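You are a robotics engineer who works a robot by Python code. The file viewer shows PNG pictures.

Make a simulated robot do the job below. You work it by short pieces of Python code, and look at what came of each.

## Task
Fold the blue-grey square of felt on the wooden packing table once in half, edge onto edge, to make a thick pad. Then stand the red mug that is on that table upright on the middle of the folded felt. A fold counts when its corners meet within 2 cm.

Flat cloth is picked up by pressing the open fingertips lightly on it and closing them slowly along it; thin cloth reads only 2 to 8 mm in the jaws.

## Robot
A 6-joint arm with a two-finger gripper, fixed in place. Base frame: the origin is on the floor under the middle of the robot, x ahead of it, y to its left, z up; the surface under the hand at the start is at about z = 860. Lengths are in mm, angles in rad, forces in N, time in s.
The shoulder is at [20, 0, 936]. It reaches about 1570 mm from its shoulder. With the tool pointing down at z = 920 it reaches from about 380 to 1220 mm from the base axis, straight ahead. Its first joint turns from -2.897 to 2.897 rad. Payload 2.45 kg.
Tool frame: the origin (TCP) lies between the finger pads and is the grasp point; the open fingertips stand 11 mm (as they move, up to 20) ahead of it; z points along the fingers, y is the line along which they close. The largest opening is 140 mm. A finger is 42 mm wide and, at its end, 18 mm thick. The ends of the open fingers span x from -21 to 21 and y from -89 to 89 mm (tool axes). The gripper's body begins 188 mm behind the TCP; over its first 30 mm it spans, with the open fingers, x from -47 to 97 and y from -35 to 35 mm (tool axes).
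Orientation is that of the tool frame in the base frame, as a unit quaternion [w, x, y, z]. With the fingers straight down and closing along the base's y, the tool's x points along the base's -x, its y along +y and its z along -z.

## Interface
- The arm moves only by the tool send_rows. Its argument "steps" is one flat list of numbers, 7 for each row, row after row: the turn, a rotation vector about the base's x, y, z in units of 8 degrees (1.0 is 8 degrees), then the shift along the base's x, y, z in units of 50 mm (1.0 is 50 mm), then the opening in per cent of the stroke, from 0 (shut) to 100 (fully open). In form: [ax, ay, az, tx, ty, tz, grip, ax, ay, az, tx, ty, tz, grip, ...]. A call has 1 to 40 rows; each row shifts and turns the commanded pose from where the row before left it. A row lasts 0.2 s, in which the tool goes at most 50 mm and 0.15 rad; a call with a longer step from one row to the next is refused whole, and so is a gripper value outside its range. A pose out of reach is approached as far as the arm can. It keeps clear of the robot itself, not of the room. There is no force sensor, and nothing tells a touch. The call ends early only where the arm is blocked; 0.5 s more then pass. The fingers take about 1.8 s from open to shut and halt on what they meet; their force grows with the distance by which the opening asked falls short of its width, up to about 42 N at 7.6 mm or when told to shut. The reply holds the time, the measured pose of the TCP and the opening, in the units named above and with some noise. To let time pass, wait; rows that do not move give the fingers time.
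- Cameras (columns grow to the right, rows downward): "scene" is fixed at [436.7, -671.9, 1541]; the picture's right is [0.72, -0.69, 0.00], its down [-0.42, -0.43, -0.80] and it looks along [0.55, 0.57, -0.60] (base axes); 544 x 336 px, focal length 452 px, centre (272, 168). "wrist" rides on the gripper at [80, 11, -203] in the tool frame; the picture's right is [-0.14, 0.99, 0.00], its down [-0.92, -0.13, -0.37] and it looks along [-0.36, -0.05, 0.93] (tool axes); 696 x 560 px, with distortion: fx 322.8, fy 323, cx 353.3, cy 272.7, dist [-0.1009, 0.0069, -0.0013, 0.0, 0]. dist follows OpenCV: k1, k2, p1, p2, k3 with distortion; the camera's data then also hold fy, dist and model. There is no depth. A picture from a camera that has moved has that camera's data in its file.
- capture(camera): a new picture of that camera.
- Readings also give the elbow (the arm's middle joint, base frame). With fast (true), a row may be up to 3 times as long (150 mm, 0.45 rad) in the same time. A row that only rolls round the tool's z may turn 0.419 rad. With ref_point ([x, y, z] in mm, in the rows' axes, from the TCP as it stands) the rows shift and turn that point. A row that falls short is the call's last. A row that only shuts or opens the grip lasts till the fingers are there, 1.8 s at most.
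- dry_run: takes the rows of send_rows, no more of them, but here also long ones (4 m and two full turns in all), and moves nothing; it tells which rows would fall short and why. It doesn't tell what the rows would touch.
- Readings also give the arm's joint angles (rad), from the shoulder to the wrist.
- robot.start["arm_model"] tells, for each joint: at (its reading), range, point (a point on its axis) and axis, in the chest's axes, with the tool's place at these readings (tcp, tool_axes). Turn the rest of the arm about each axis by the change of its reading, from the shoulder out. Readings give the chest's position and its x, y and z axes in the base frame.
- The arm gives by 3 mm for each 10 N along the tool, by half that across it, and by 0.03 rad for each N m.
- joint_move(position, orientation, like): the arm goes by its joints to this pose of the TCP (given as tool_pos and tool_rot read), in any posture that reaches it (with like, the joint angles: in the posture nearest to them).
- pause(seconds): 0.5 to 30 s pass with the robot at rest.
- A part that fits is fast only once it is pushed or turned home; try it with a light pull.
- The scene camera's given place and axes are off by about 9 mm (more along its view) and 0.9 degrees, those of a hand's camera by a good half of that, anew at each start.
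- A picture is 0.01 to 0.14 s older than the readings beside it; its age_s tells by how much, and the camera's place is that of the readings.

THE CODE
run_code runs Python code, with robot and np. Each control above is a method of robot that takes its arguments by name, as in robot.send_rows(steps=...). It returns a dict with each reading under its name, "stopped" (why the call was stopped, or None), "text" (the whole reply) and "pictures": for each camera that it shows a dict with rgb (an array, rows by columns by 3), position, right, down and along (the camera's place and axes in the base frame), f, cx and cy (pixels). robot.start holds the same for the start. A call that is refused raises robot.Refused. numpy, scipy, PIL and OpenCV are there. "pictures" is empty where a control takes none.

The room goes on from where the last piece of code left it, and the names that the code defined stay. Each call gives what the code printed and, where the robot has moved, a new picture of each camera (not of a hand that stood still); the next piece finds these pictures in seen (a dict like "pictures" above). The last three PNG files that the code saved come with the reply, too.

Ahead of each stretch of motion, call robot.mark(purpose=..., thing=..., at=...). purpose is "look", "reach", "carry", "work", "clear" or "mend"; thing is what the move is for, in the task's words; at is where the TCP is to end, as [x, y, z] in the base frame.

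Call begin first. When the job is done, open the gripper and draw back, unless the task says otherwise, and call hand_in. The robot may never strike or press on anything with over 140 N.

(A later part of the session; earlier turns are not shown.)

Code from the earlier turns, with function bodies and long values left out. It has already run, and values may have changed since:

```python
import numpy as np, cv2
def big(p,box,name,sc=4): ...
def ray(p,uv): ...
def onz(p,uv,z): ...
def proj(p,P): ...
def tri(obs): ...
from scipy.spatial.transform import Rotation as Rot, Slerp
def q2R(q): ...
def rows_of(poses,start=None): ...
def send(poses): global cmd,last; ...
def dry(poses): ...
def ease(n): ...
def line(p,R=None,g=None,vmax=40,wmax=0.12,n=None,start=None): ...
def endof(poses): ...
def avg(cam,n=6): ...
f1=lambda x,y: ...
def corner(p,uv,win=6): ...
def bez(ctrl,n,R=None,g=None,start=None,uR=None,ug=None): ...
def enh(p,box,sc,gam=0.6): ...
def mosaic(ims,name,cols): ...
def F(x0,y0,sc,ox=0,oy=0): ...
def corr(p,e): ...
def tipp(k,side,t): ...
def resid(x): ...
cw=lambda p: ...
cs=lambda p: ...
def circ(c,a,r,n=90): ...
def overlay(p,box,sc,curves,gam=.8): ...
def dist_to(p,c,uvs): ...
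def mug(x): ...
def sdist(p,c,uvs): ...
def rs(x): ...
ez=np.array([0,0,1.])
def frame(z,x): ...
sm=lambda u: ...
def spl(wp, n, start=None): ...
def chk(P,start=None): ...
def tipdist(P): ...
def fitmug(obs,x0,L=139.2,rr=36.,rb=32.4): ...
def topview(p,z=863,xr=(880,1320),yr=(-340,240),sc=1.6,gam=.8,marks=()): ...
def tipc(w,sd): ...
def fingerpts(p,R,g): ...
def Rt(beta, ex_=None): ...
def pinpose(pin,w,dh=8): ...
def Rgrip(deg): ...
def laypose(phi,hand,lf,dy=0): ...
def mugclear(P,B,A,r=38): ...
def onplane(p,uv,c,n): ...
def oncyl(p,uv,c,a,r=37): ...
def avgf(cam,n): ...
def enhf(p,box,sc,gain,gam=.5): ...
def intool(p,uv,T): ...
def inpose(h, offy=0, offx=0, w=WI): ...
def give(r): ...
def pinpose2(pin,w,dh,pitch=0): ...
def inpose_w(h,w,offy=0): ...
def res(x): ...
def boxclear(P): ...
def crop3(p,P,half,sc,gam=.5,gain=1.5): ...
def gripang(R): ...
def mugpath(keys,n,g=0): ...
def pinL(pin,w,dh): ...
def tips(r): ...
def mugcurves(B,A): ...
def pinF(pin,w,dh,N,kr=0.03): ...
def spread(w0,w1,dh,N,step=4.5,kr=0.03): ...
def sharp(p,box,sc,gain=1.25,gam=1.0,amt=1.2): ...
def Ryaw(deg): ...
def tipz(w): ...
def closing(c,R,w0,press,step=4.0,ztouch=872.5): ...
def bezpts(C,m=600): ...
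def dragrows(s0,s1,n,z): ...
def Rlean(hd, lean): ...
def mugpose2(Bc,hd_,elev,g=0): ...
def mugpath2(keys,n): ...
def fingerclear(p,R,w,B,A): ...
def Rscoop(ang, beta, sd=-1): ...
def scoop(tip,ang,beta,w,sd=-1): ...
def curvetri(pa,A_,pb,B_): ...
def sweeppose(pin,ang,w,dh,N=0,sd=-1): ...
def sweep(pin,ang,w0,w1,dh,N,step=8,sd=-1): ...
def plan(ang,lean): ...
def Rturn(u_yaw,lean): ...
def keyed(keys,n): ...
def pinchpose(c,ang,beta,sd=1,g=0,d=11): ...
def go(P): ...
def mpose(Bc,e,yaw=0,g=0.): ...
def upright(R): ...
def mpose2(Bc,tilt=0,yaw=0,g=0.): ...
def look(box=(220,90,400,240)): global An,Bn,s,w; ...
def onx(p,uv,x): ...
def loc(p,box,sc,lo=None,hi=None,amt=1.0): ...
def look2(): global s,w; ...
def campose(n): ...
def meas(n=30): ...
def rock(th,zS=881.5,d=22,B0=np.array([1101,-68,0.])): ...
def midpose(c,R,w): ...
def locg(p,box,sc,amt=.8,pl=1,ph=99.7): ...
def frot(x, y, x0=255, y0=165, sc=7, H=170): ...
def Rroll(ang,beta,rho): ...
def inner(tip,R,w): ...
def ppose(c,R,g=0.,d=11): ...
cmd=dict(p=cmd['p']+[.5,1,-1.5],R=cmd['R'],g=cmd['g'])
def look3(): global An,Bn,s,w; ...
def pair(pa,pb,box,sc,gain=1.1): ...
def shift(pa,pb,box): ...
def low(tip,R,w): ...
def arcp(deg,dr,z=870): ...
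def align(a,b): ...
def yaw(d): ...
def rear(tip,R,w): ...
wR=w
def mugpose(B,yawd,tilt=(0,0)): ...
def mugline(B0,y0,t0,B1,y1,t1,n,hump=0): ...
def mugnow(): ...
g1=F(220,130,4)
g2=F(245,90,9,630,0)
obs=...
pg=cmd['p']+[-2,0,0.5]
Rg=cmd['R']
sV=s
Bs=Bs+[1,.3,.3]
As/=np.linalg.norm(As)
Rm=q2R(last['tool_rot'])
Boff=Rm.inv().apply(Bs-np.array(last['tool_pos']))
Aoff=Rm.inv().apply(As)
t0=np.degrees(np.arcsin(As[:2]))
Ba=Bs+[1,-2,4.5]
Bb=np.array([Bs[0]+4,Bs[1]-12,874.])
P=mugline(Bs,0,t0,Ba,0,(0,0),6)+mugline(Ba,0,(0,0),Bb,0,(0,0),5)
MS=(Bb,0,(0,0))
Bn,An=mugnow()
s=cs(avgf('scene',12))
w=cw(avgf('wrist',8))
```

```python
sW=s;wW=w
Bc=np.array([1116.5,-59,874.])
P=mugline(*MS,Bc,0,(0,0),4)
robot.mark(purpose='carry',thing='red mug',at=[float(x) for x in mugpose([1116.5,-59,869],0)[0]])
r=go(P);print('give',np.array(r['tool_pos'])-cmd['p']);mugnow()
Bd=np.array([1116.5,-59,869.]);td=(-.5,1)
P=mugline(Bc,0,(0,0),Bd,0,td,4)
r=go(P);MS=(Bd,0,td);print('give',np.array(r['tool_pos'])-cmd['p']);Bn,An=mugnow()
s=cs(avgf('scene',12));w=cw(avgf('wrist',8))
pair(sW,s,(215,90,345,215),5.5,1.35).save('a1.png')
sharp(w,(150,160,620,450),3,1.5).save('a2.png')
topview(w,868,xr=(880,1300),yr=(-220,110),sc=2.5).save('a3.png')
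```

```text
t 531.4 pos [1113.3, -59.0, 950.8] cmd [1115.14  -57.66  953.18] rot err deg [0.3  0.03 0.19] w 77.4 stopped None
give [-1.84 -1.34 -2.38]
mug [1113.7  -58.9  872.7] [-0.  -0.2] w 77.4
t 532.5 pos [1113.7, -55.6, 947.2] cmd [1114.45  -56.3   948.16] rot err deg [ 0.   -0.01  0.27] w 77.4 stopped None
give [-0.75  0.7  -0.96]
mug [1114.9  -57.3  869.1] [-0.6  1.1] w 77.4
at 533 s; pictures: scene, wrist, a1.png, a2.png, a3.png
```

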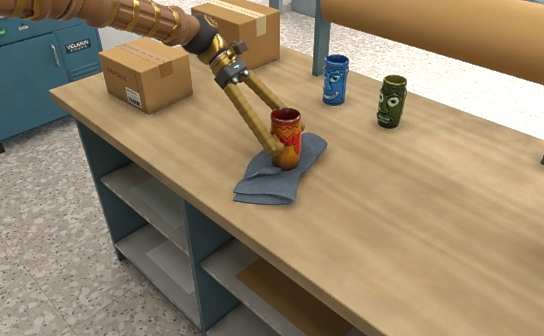

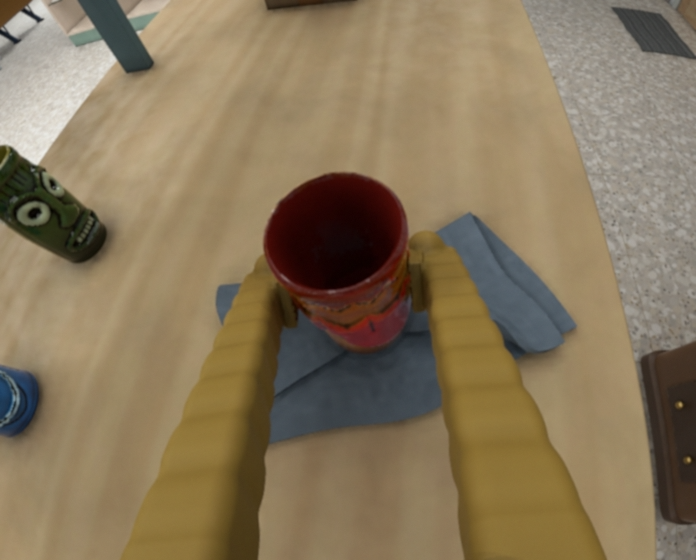

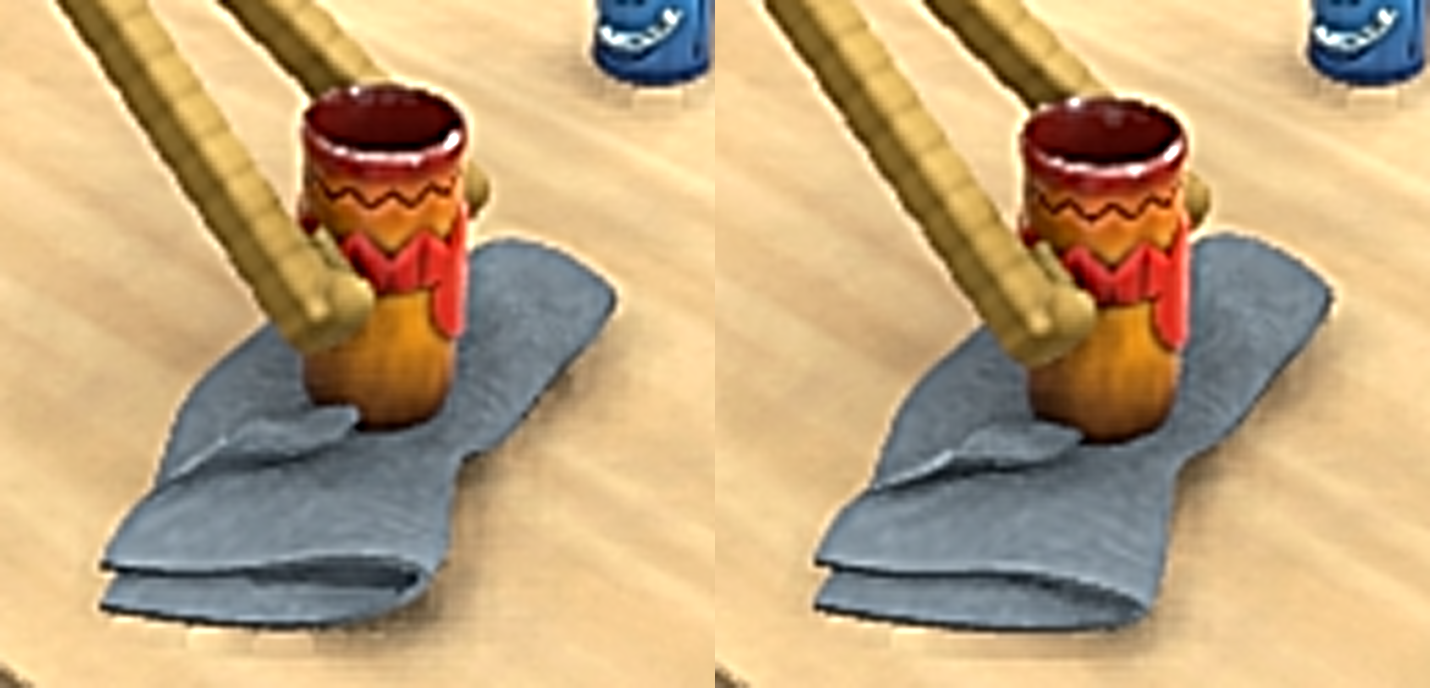

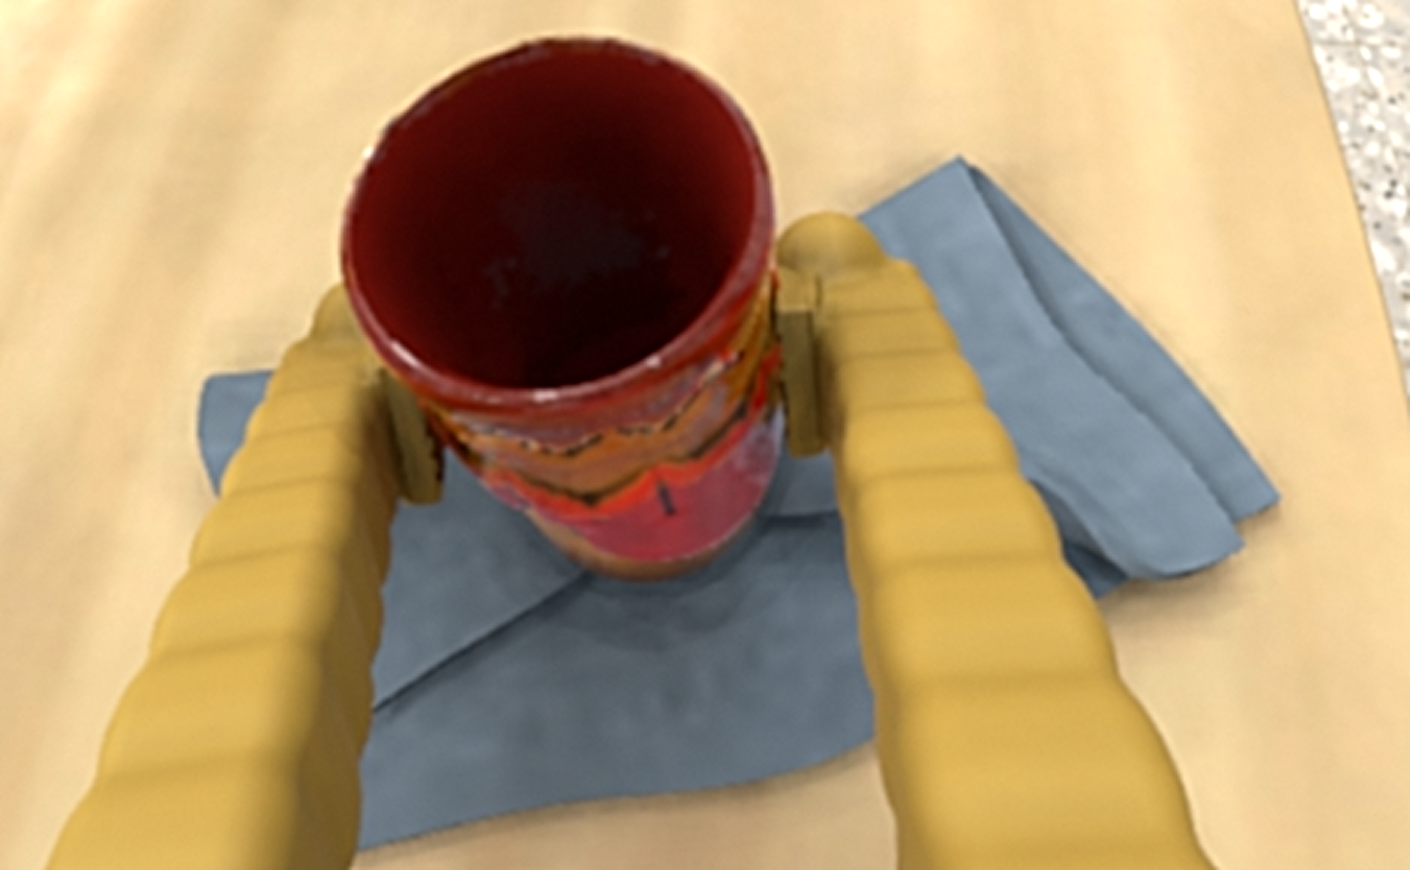

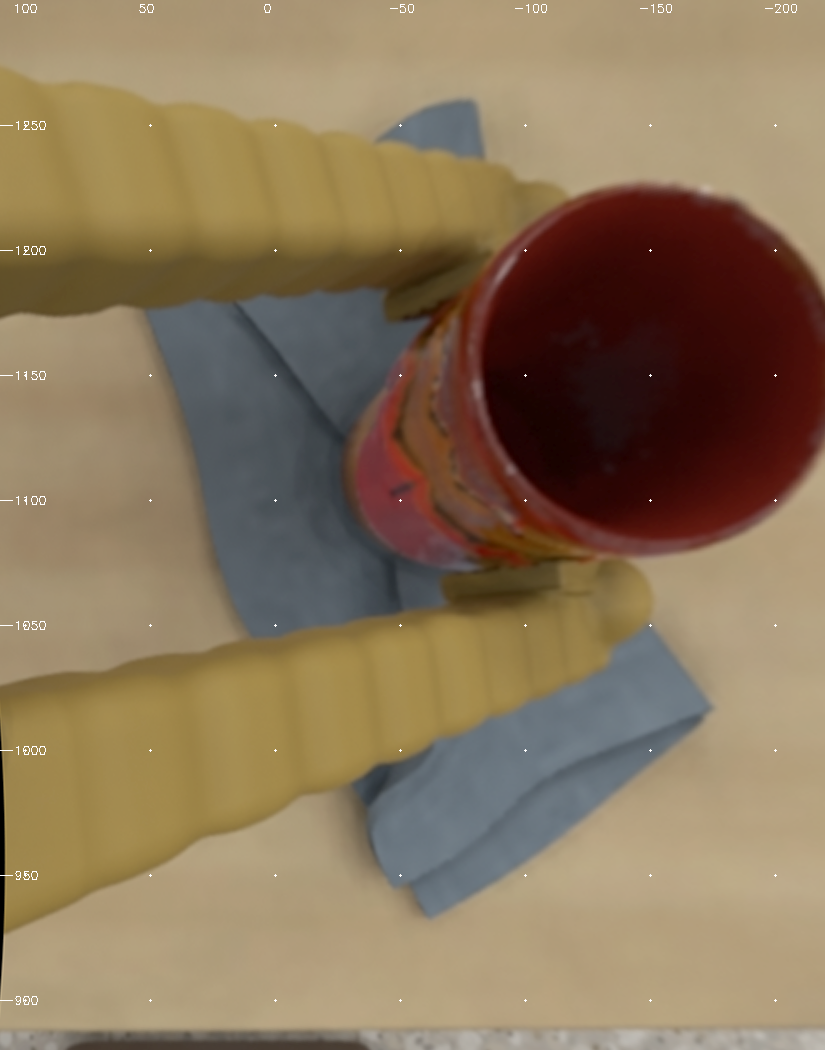

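```python
s1=s;w1=w
robot.mark(purpose='clear',thing='red mug',at=[float(x) for x in cmd['p']])
r=go([(cmd['p'],cmd['R'],75.5/1.4),(cmd['p'],cmd['R'],79/1.4),(cmd['p'],cmd['R'],82.5/1.4)])
s=cs(avgf('scene',12));w=cw(avgf('wrist',8))
print('rim',shift(s1,s,(272,106,300,124)),'low',shift(s1,s,(282,152,300,170)))
pair(s1,s,(245,90,315,180),9,1.25).save('a1.png')
pair(w1,w,(230,140,460,400),3,1.3).save('a2.png')
```

```text
t 533.6 pos [1113.4, -57.4, 946.9] cmd [1114.45  -56.3   948.16] rot err deg [ 0.48 -0.06  0.23] w 82.9 stopped None
rim (array([ 1.39, -0.09], dtype=float32), 0.9313884016973119) low (array([0.14, 0.11], dtype=float32), 0.9835437618546904)
at 534 s; pictures: scene, wrist, a1.png, a2.png
```

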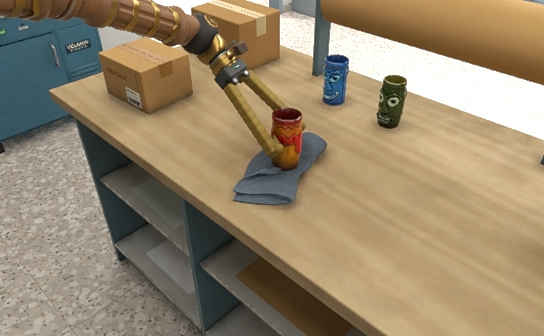

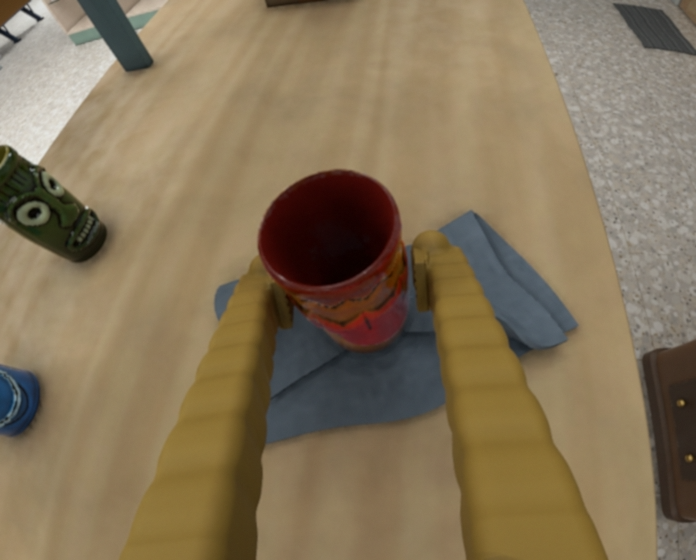

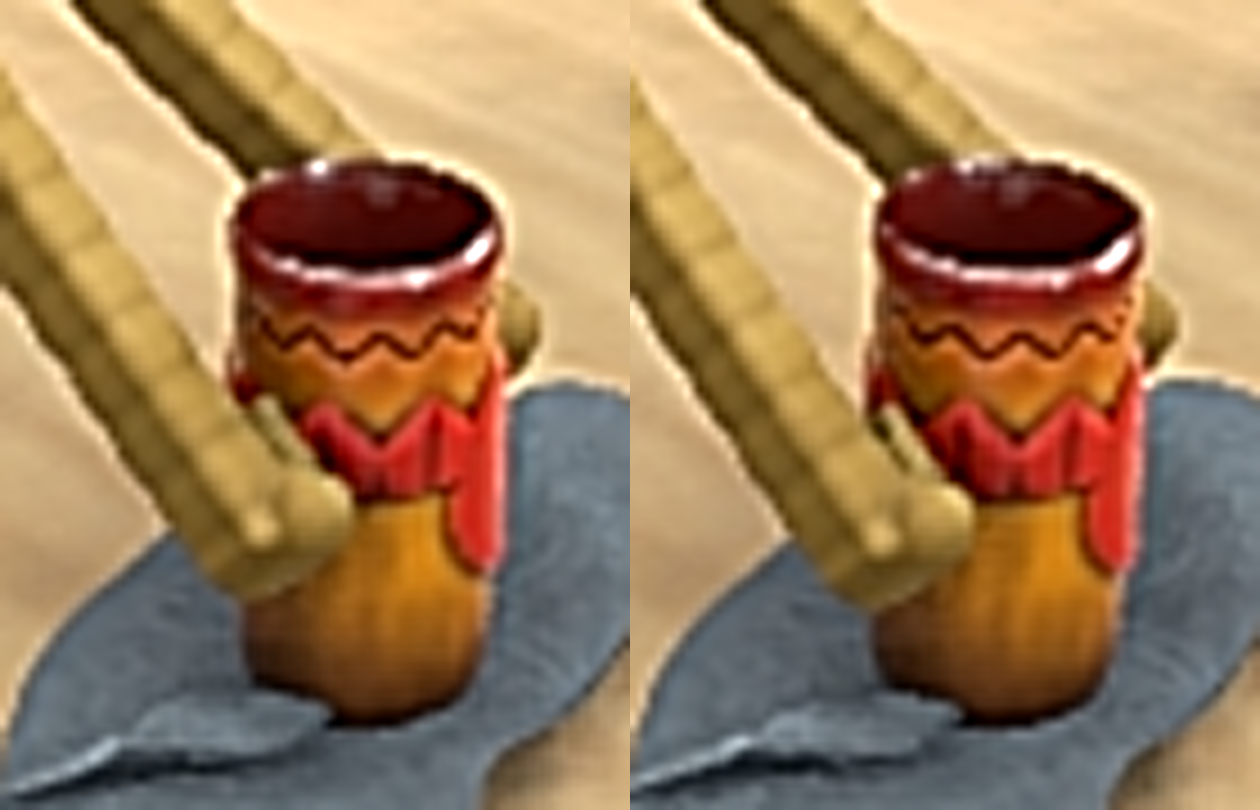

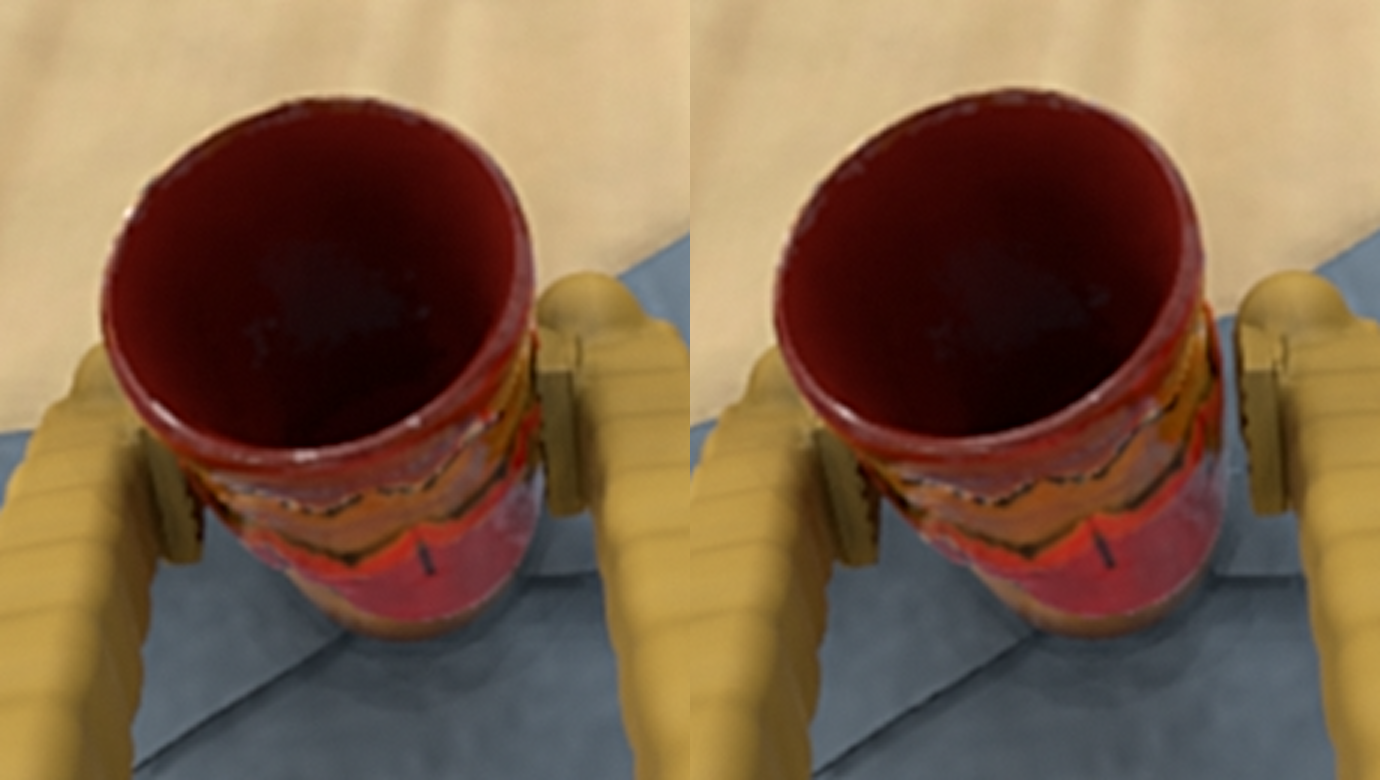

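```python
s2=s;w2=w
r=go([(cmd['p'],cmd['R'],86.5/1.4),(cmd['p'],cmd['R'],90.5/1.4)])
s=cs(avgf('scene',12));w=cw(avgf('wrist',8))
print('rim',shift(s2,s,(272,106,300,124)),'low',shift(s2,s,(282,152,300,170)),'wrist rim',shift(w2,w,(255,165,405,290)))
pair(s2,s,(245,90,315,180),9,1.25).save('a1.png')
pair(w2,w,(230,140,460,400),3,1.3).save('a2.png')
```

```text
t 534.6 pos [1113.6, -57.5, 946.8] cmd [1114.45  -56.3   948.16] rot err deg [ 0.29 -0.3   0.16] w 91.0 stopped None
rim (array([ 0.07, -0.02], dtype=float32), 0.9927995988120085) low (array([-0.02, -0.01], dtype=float32), 0.9992579944979814) wrist rim (array([ 0.  , -0.36], dtype=float32), 0.9933720210736032)
at 535 s; pictures: scene, wrist, a1.png, a2.png
```

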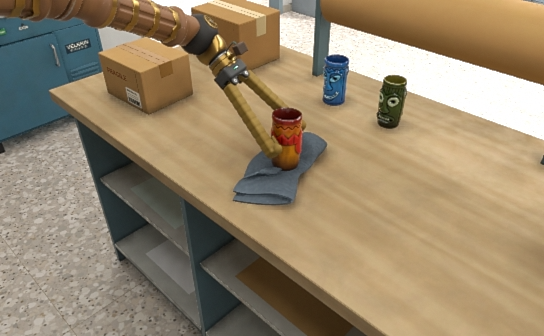

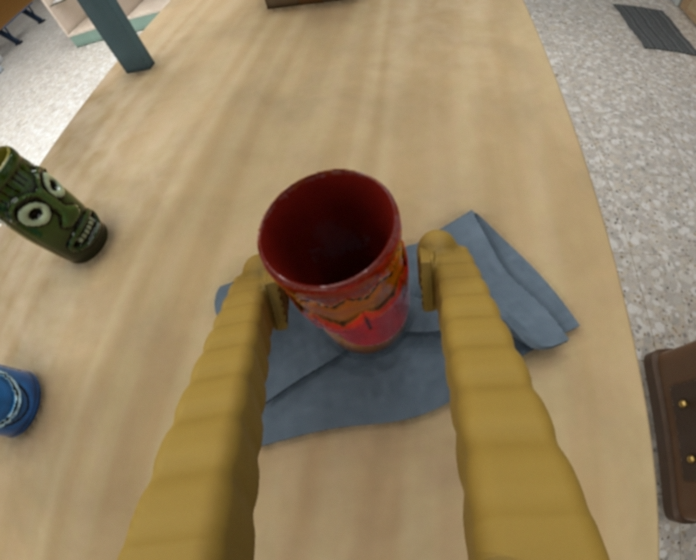

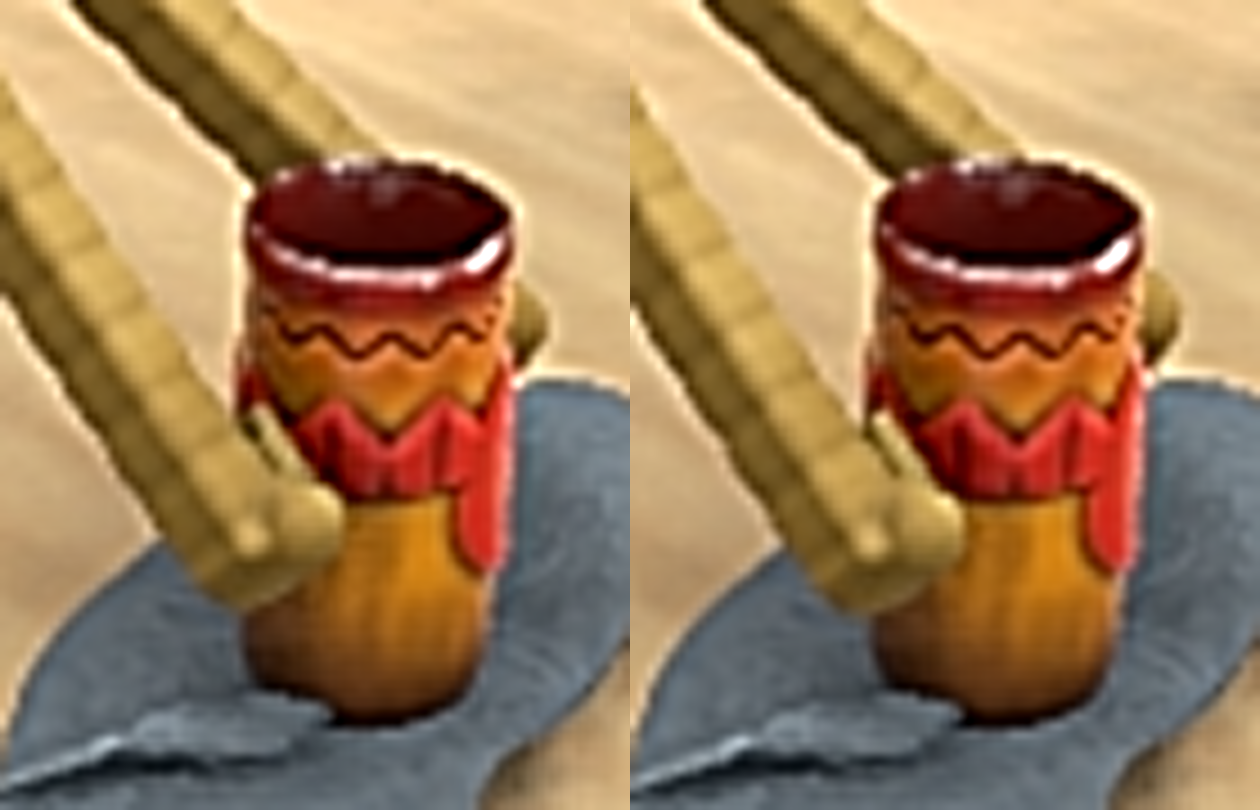

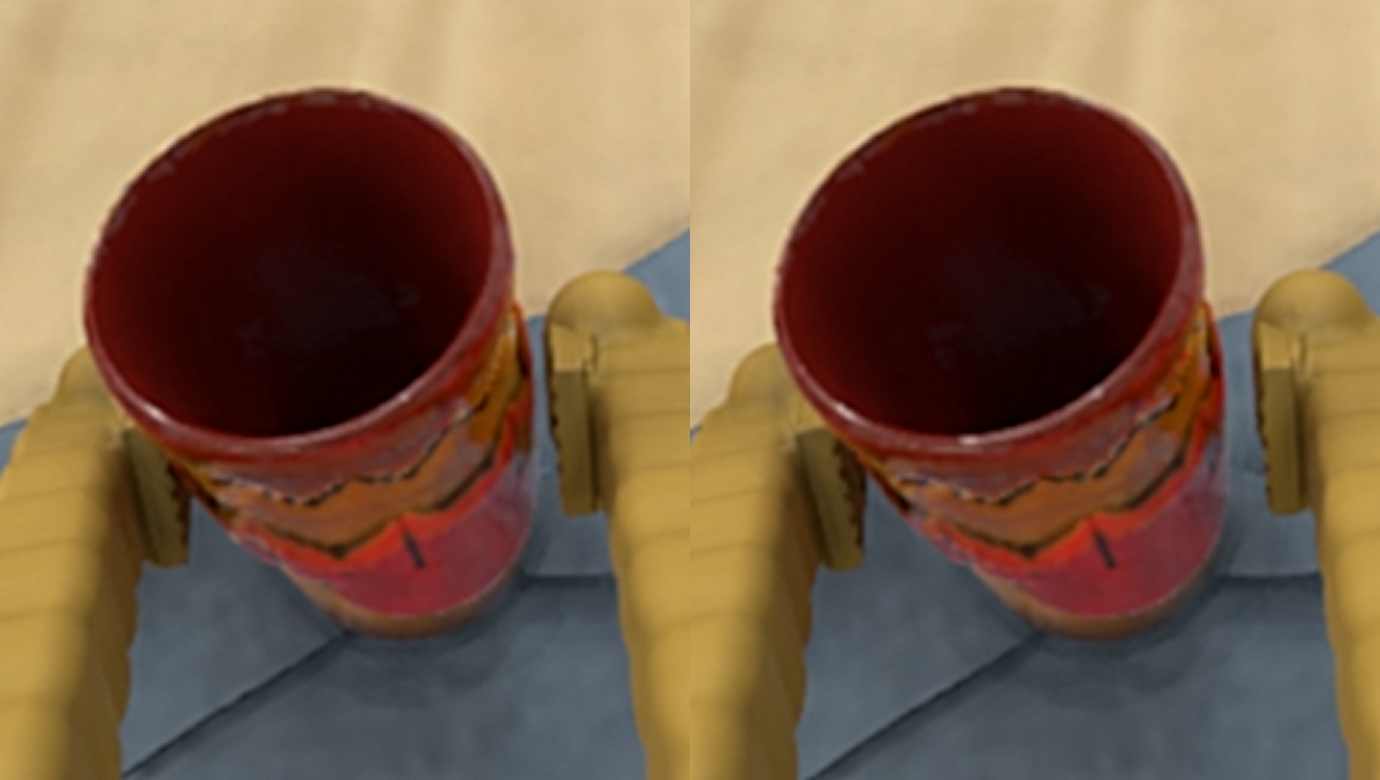

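```python
s3=s;w3=w
Bs=np.array([1115,-57.3,869.5]);As=np.array([.014,.002,1]);As/=np.linalg.norm(As)
p0=cmd['p'].copy();Rh=cmd['R'];zt=Rh.apply([0,0,1]);yt=Rh.apply([0,1,0])
RF=Rroll(-72,34,0);Rs_=Slerp([0,1],Rot.concatenate([Rh,RF]))
P=spl([(.14,p0-zt*4-yt*2,Rh,103/1.4),(.42,p0-zt*50-yt*2,Rh,116/1.4),(.7,p0-zt*108,Rh,114/1.4),(1,np.array([1125,72,1010.]),Rs_(.1),100/1.4)],16);chk(P)
print([[round(c[0]) for c in fingerclear(p,R,g*1.4,Bs,As)] for p,R,g in P])
robot.mark(purpose='clear',thing='red mug',at=[float(x) for x in P[-1][0]])
r=go(P)
s=cs(avgf('scene',12));w=cw(avgf('wrist',8))
print('rim',shift(s3,s,(276,106,300,124)),'low',shift(s3,s,(282,152,300,170)))
loc(s,(215,90,345,215),8,lo=30,hi=190).save('a1.png')
sharp(w,(220,110,540,360),4.2,1.3).save('a2.png')
topview(w,868,xr=(880,1300),yr=(-220,110),sc=2.5).save('a3.png')
```

```text
rows 16 max mm 16.0 max rad 0.046
[[4, 6], [9, 9], [12, 11], [16, 15], [20, 20], [25, 25], [28, 30], [30, 35], [34, 41], [41, 48], [49, 54], [58, 59], [70, 62], [81, 67], [90, 72], [94, 75]]
t 538.8 pos [1125.3, 71.5, 1007.9] cmd [1125.   72. 1010.] rot err deg [ 0.06 -0.05  0.09] w 100.0 stopped None
rim (array([0.14, 0.03], dtype=float32), 0.920303717421174) low (array([0.07, 0.02], dtype=float32), 0.9781088401380955)
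at 539 s; pictures: scene, wrist, a1.png, a2.png, a3.png
```

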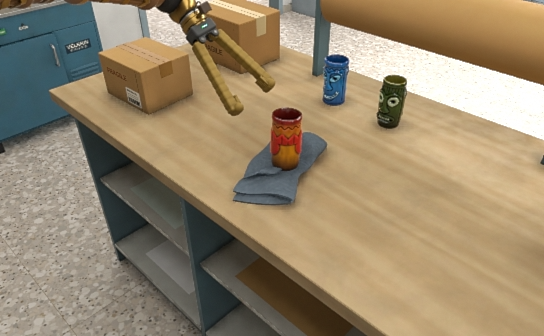

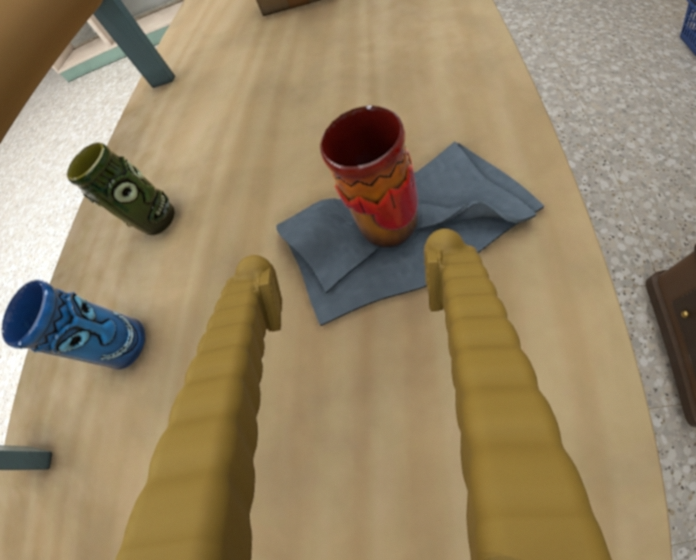

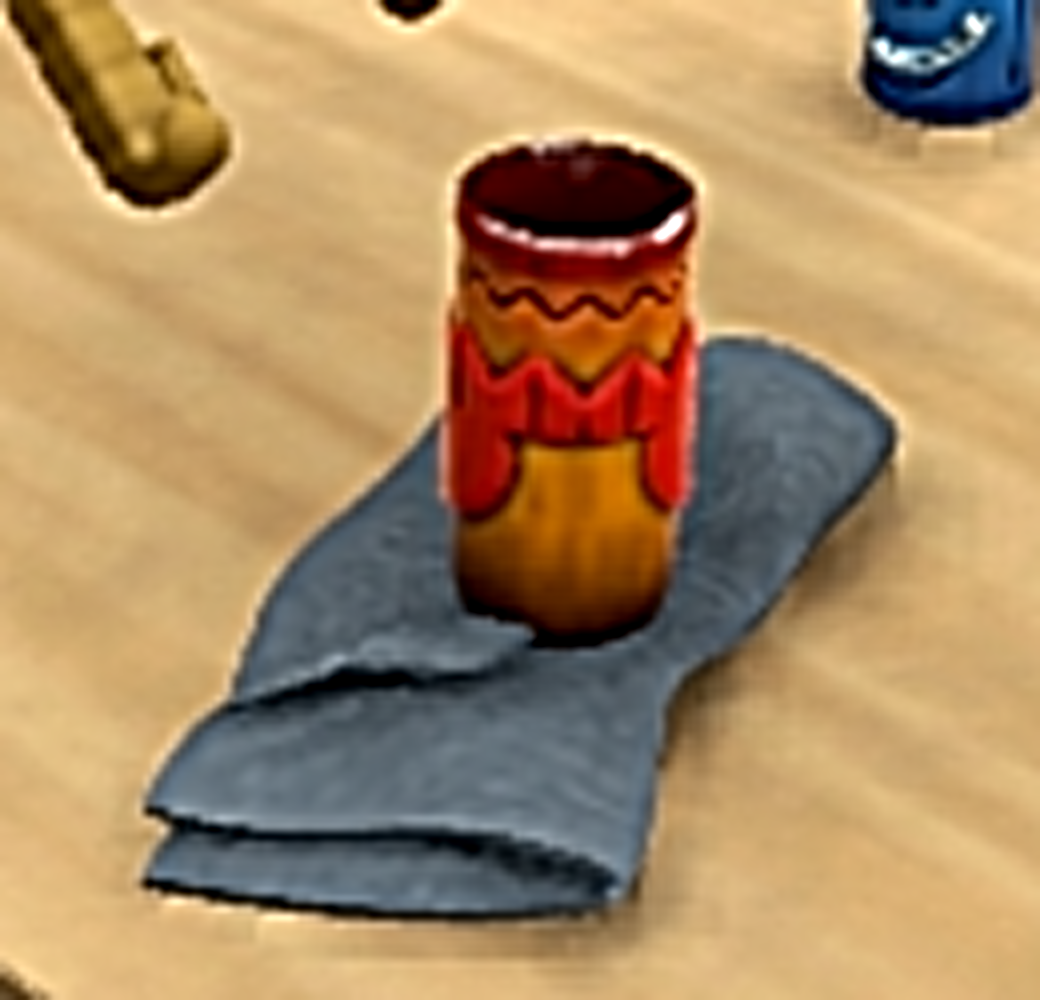

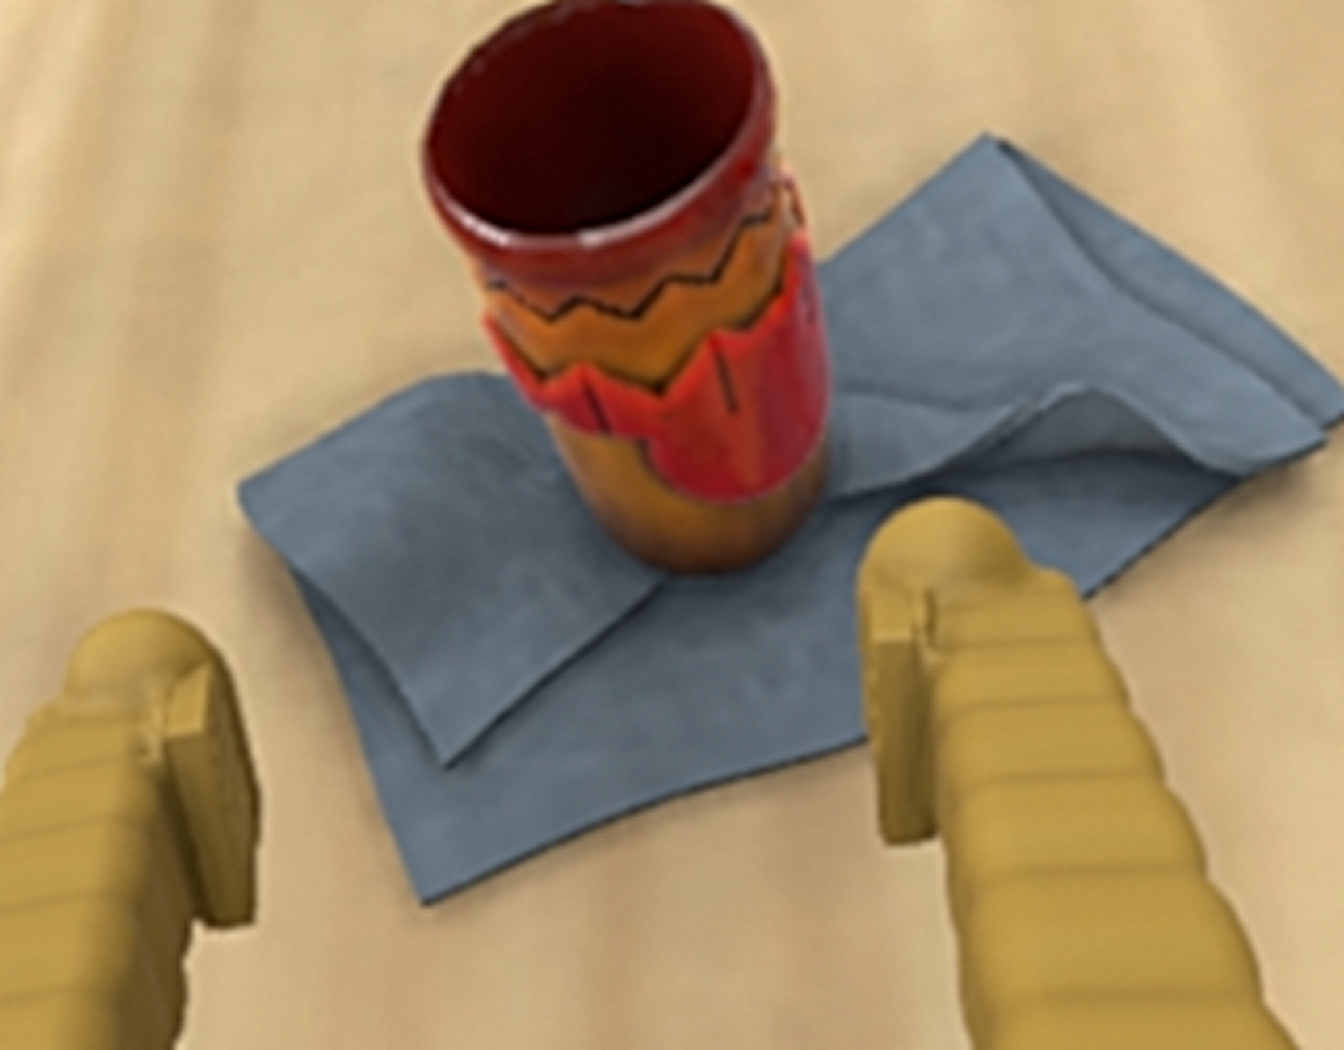

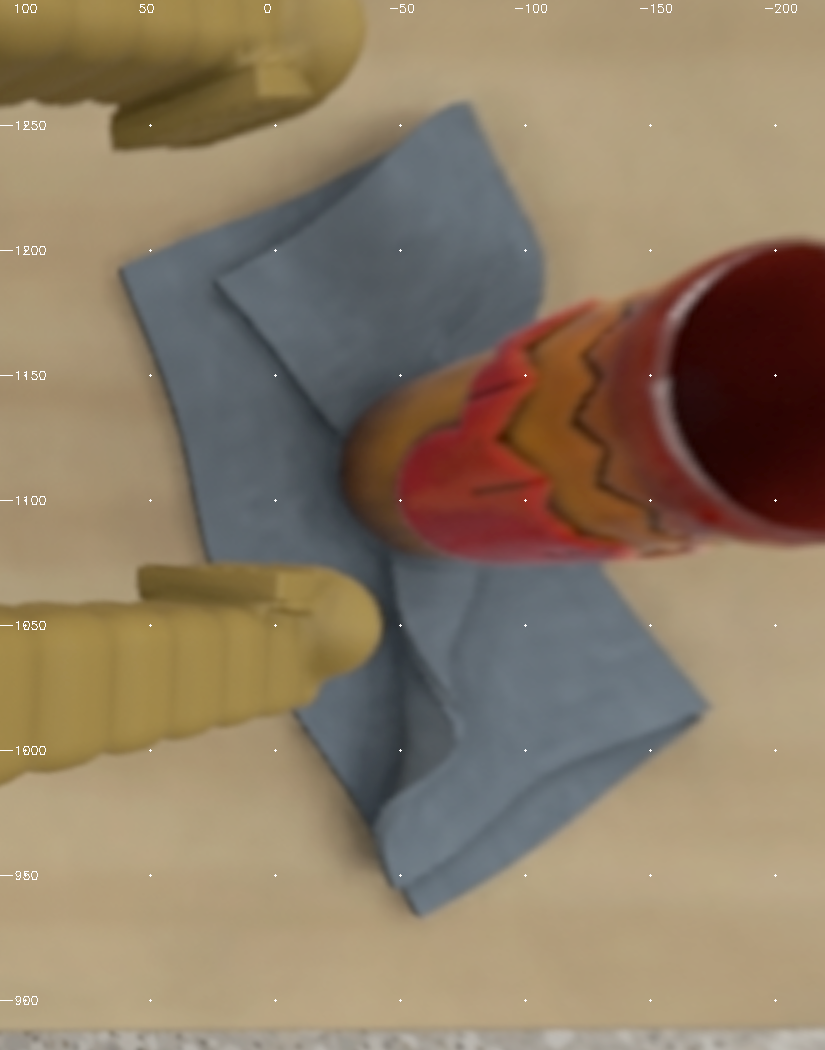

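```python
sX=s;wX=w
g1=F(220,110,4.2)
print('FR',onz(w,g1(424,903),865.5),'FL',onz(w,g1(446,766),872),[onz(w,g1(*q),865.5).round(1) for q in [(520,860),(600,825),(700,787),(800,757)]])
RF=Rroll(-61,32,0);wF=36;Rs_=Slerp([0,1],Rot.concatenate([cmd['R'],RF]))
pF=np.array([1161,44,870.5])
P=spl([(.5,np.array([1150,66,958.]),Rs_(.7),58/1.4),(.8,*low(pF+[0,3,22],RF,wF)),(1,*low(pF+[0,0,8],RF,wF))],20);chk(P)
print([min(round(c[0]) for c in fingerclear(p,R,g*1.4,Bs,As)) for p,R,g in P])
endF=low(pF+[-3,-32,0],RF,wF);print(fingerclear(endF[0],RF,wF,Bs,As))
robot.mark(purpose='reach',thing='lower far corner of the felt',at=[float(x) for x in P[-1][0]])
r=go(P)
s=cs(avgf('scene',8));w=cw(avgf('wrist',8));print(tips(r))
sharp(w,(200,150,560,500),3.4,1.5).save('a2.png')
topview(w,868,xr=(1050,1300),yr=(-130,110),sc=4).save('a3.png')
```

```text
FR [1193.09   61.17  865.5 ] FL [1186.15   25.51  872.  ] [array([1167.1,   51.1,  865.5]), array([1145.6,   43.1,  865.5]), array([1118.9,   34.8,  865.5]), array([1092.6,   28.8,  865.5])]
rows 20 max mm 11.8 max rad 0.113
[75, 76, 78, 79, 76, 72, 67, 64, 60, 57, 53, 48, 42, 38, 34, 32, 31, 31, 31, 31]
[(np.float64(9.9), 48), (np.float64(28.1), 10)]
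t 543.4 pos [1168.2, 27.0, 900.6] cmd [1169.71   28.29  902.59] rot err deg [ 0.05 -0.35  0.04] w 36.1 stopped None
(array([1159.61,   42.77,  876.45]), array([1182.52,    1.14,  906.28]))
at 543 s; pictures: scene, wrist, a2.png, a3.png
```

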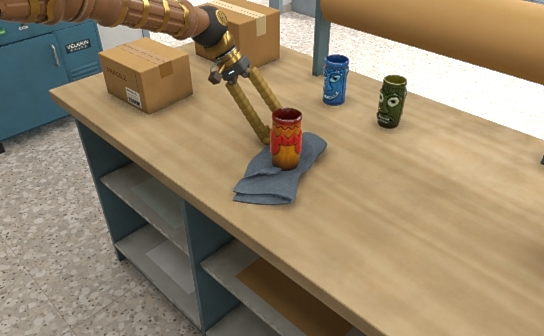

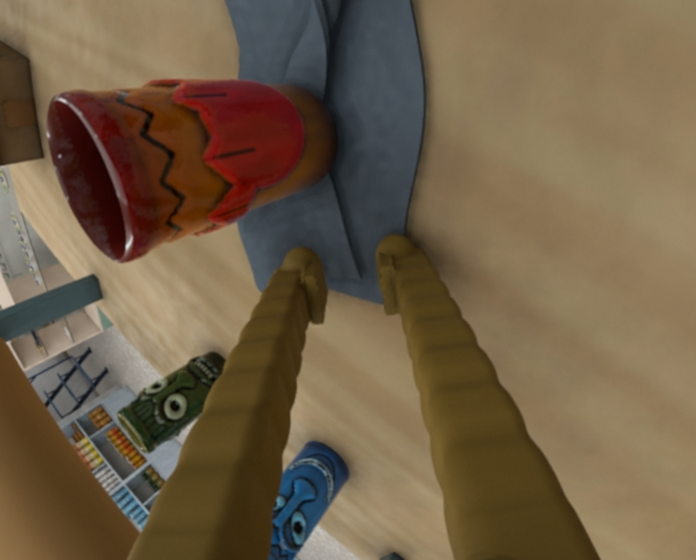

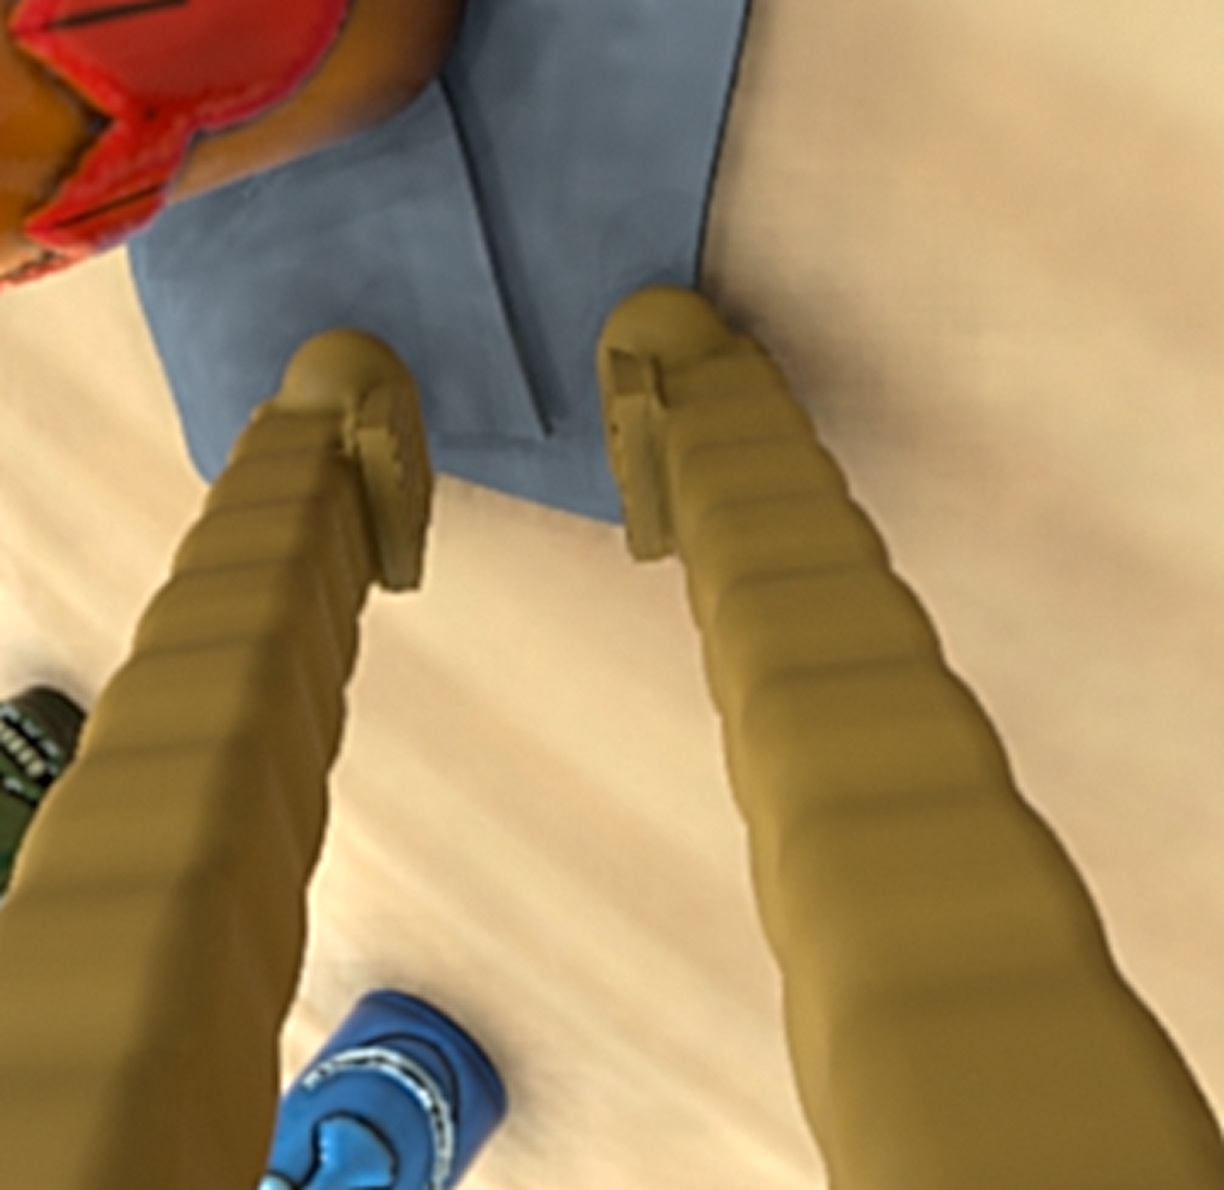

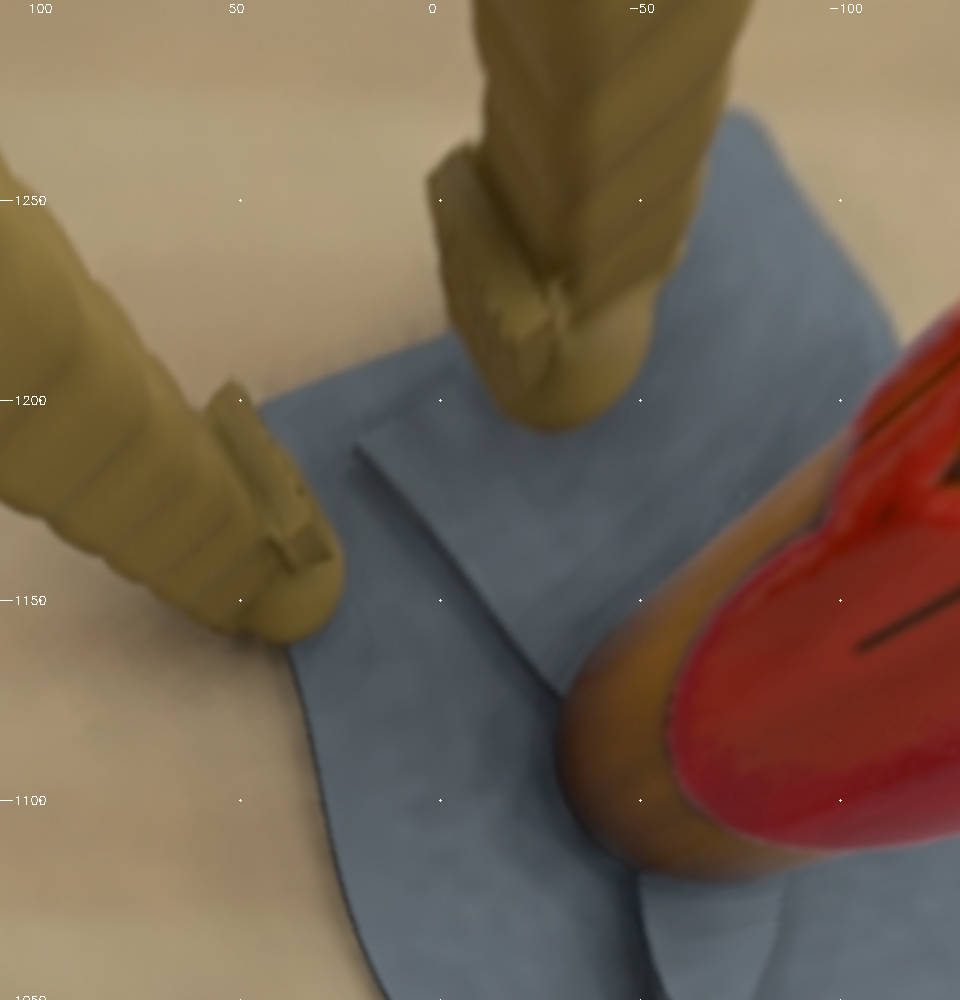

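```python
wY=w;sY=s
g2=F(200,150,3.4)
print('FL',tri([(wX,g1(446,766)),(w,g2(551,437))]))
wF=29;pF=np.array([1162.5,47,872.3])
P=[low(pF+[0,0,5],RF,33),low(pF+[0,0,1.5],RF,wF),low(pF,RF,wF)]
P+=[low(pF+u*np.array([-2,-21,0]),RF,wF) for u in ease(7)];chk(P)
robot.mark(purpose='work',thing='fold the felt: slide the lower far corner under the top one',at=[float(x) for x in P[-1][0]])
r=go(P)
s=cs(avgf('scene',8));w=cw(avgf('wrist',8));print(tips(r),give(r))
print('rim',shift(sX,s,(282,106,302,124)),'low',shift(sX,s,(276,152,300,170)))
pair(sY,s,(215,90,345,215),5.5,1.35).save('a1.png')
sharp(w,(200,150,560,500),3.4,1.5).save('a2.png')
topview(w,868,xr=(1050,1300),yr=(-130,110),sc=4).save('a3.png')
```

```text
FL (array([1187.28,   23.46,  869.2 ]), [np.float64(0.862563646619982), np.float64(0.8625636466198204)])
rows 10 max mm 4.8 max rad 0.0
t 545.7 pos [1166.8, 11.4, 894.4] cmd [1167.75   12.92  894.6 ] rot err deg [ 0.43 -0.36  0.06] w 28.8 stopped None
(array([1159.72,   24.57,  872.21]), array([1179.66,  -11.8 ,  897.92])) -0.6270841909693956
rim (array([ 0.01, -0.01], dtype=float32), 0.9955084972384391) low (array([ 0.03, -0.06], dtype=float32), 0.9954487779994288)
at 546 s; pictures: scene, wrist, a1.png, a2.png, a3.png
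```

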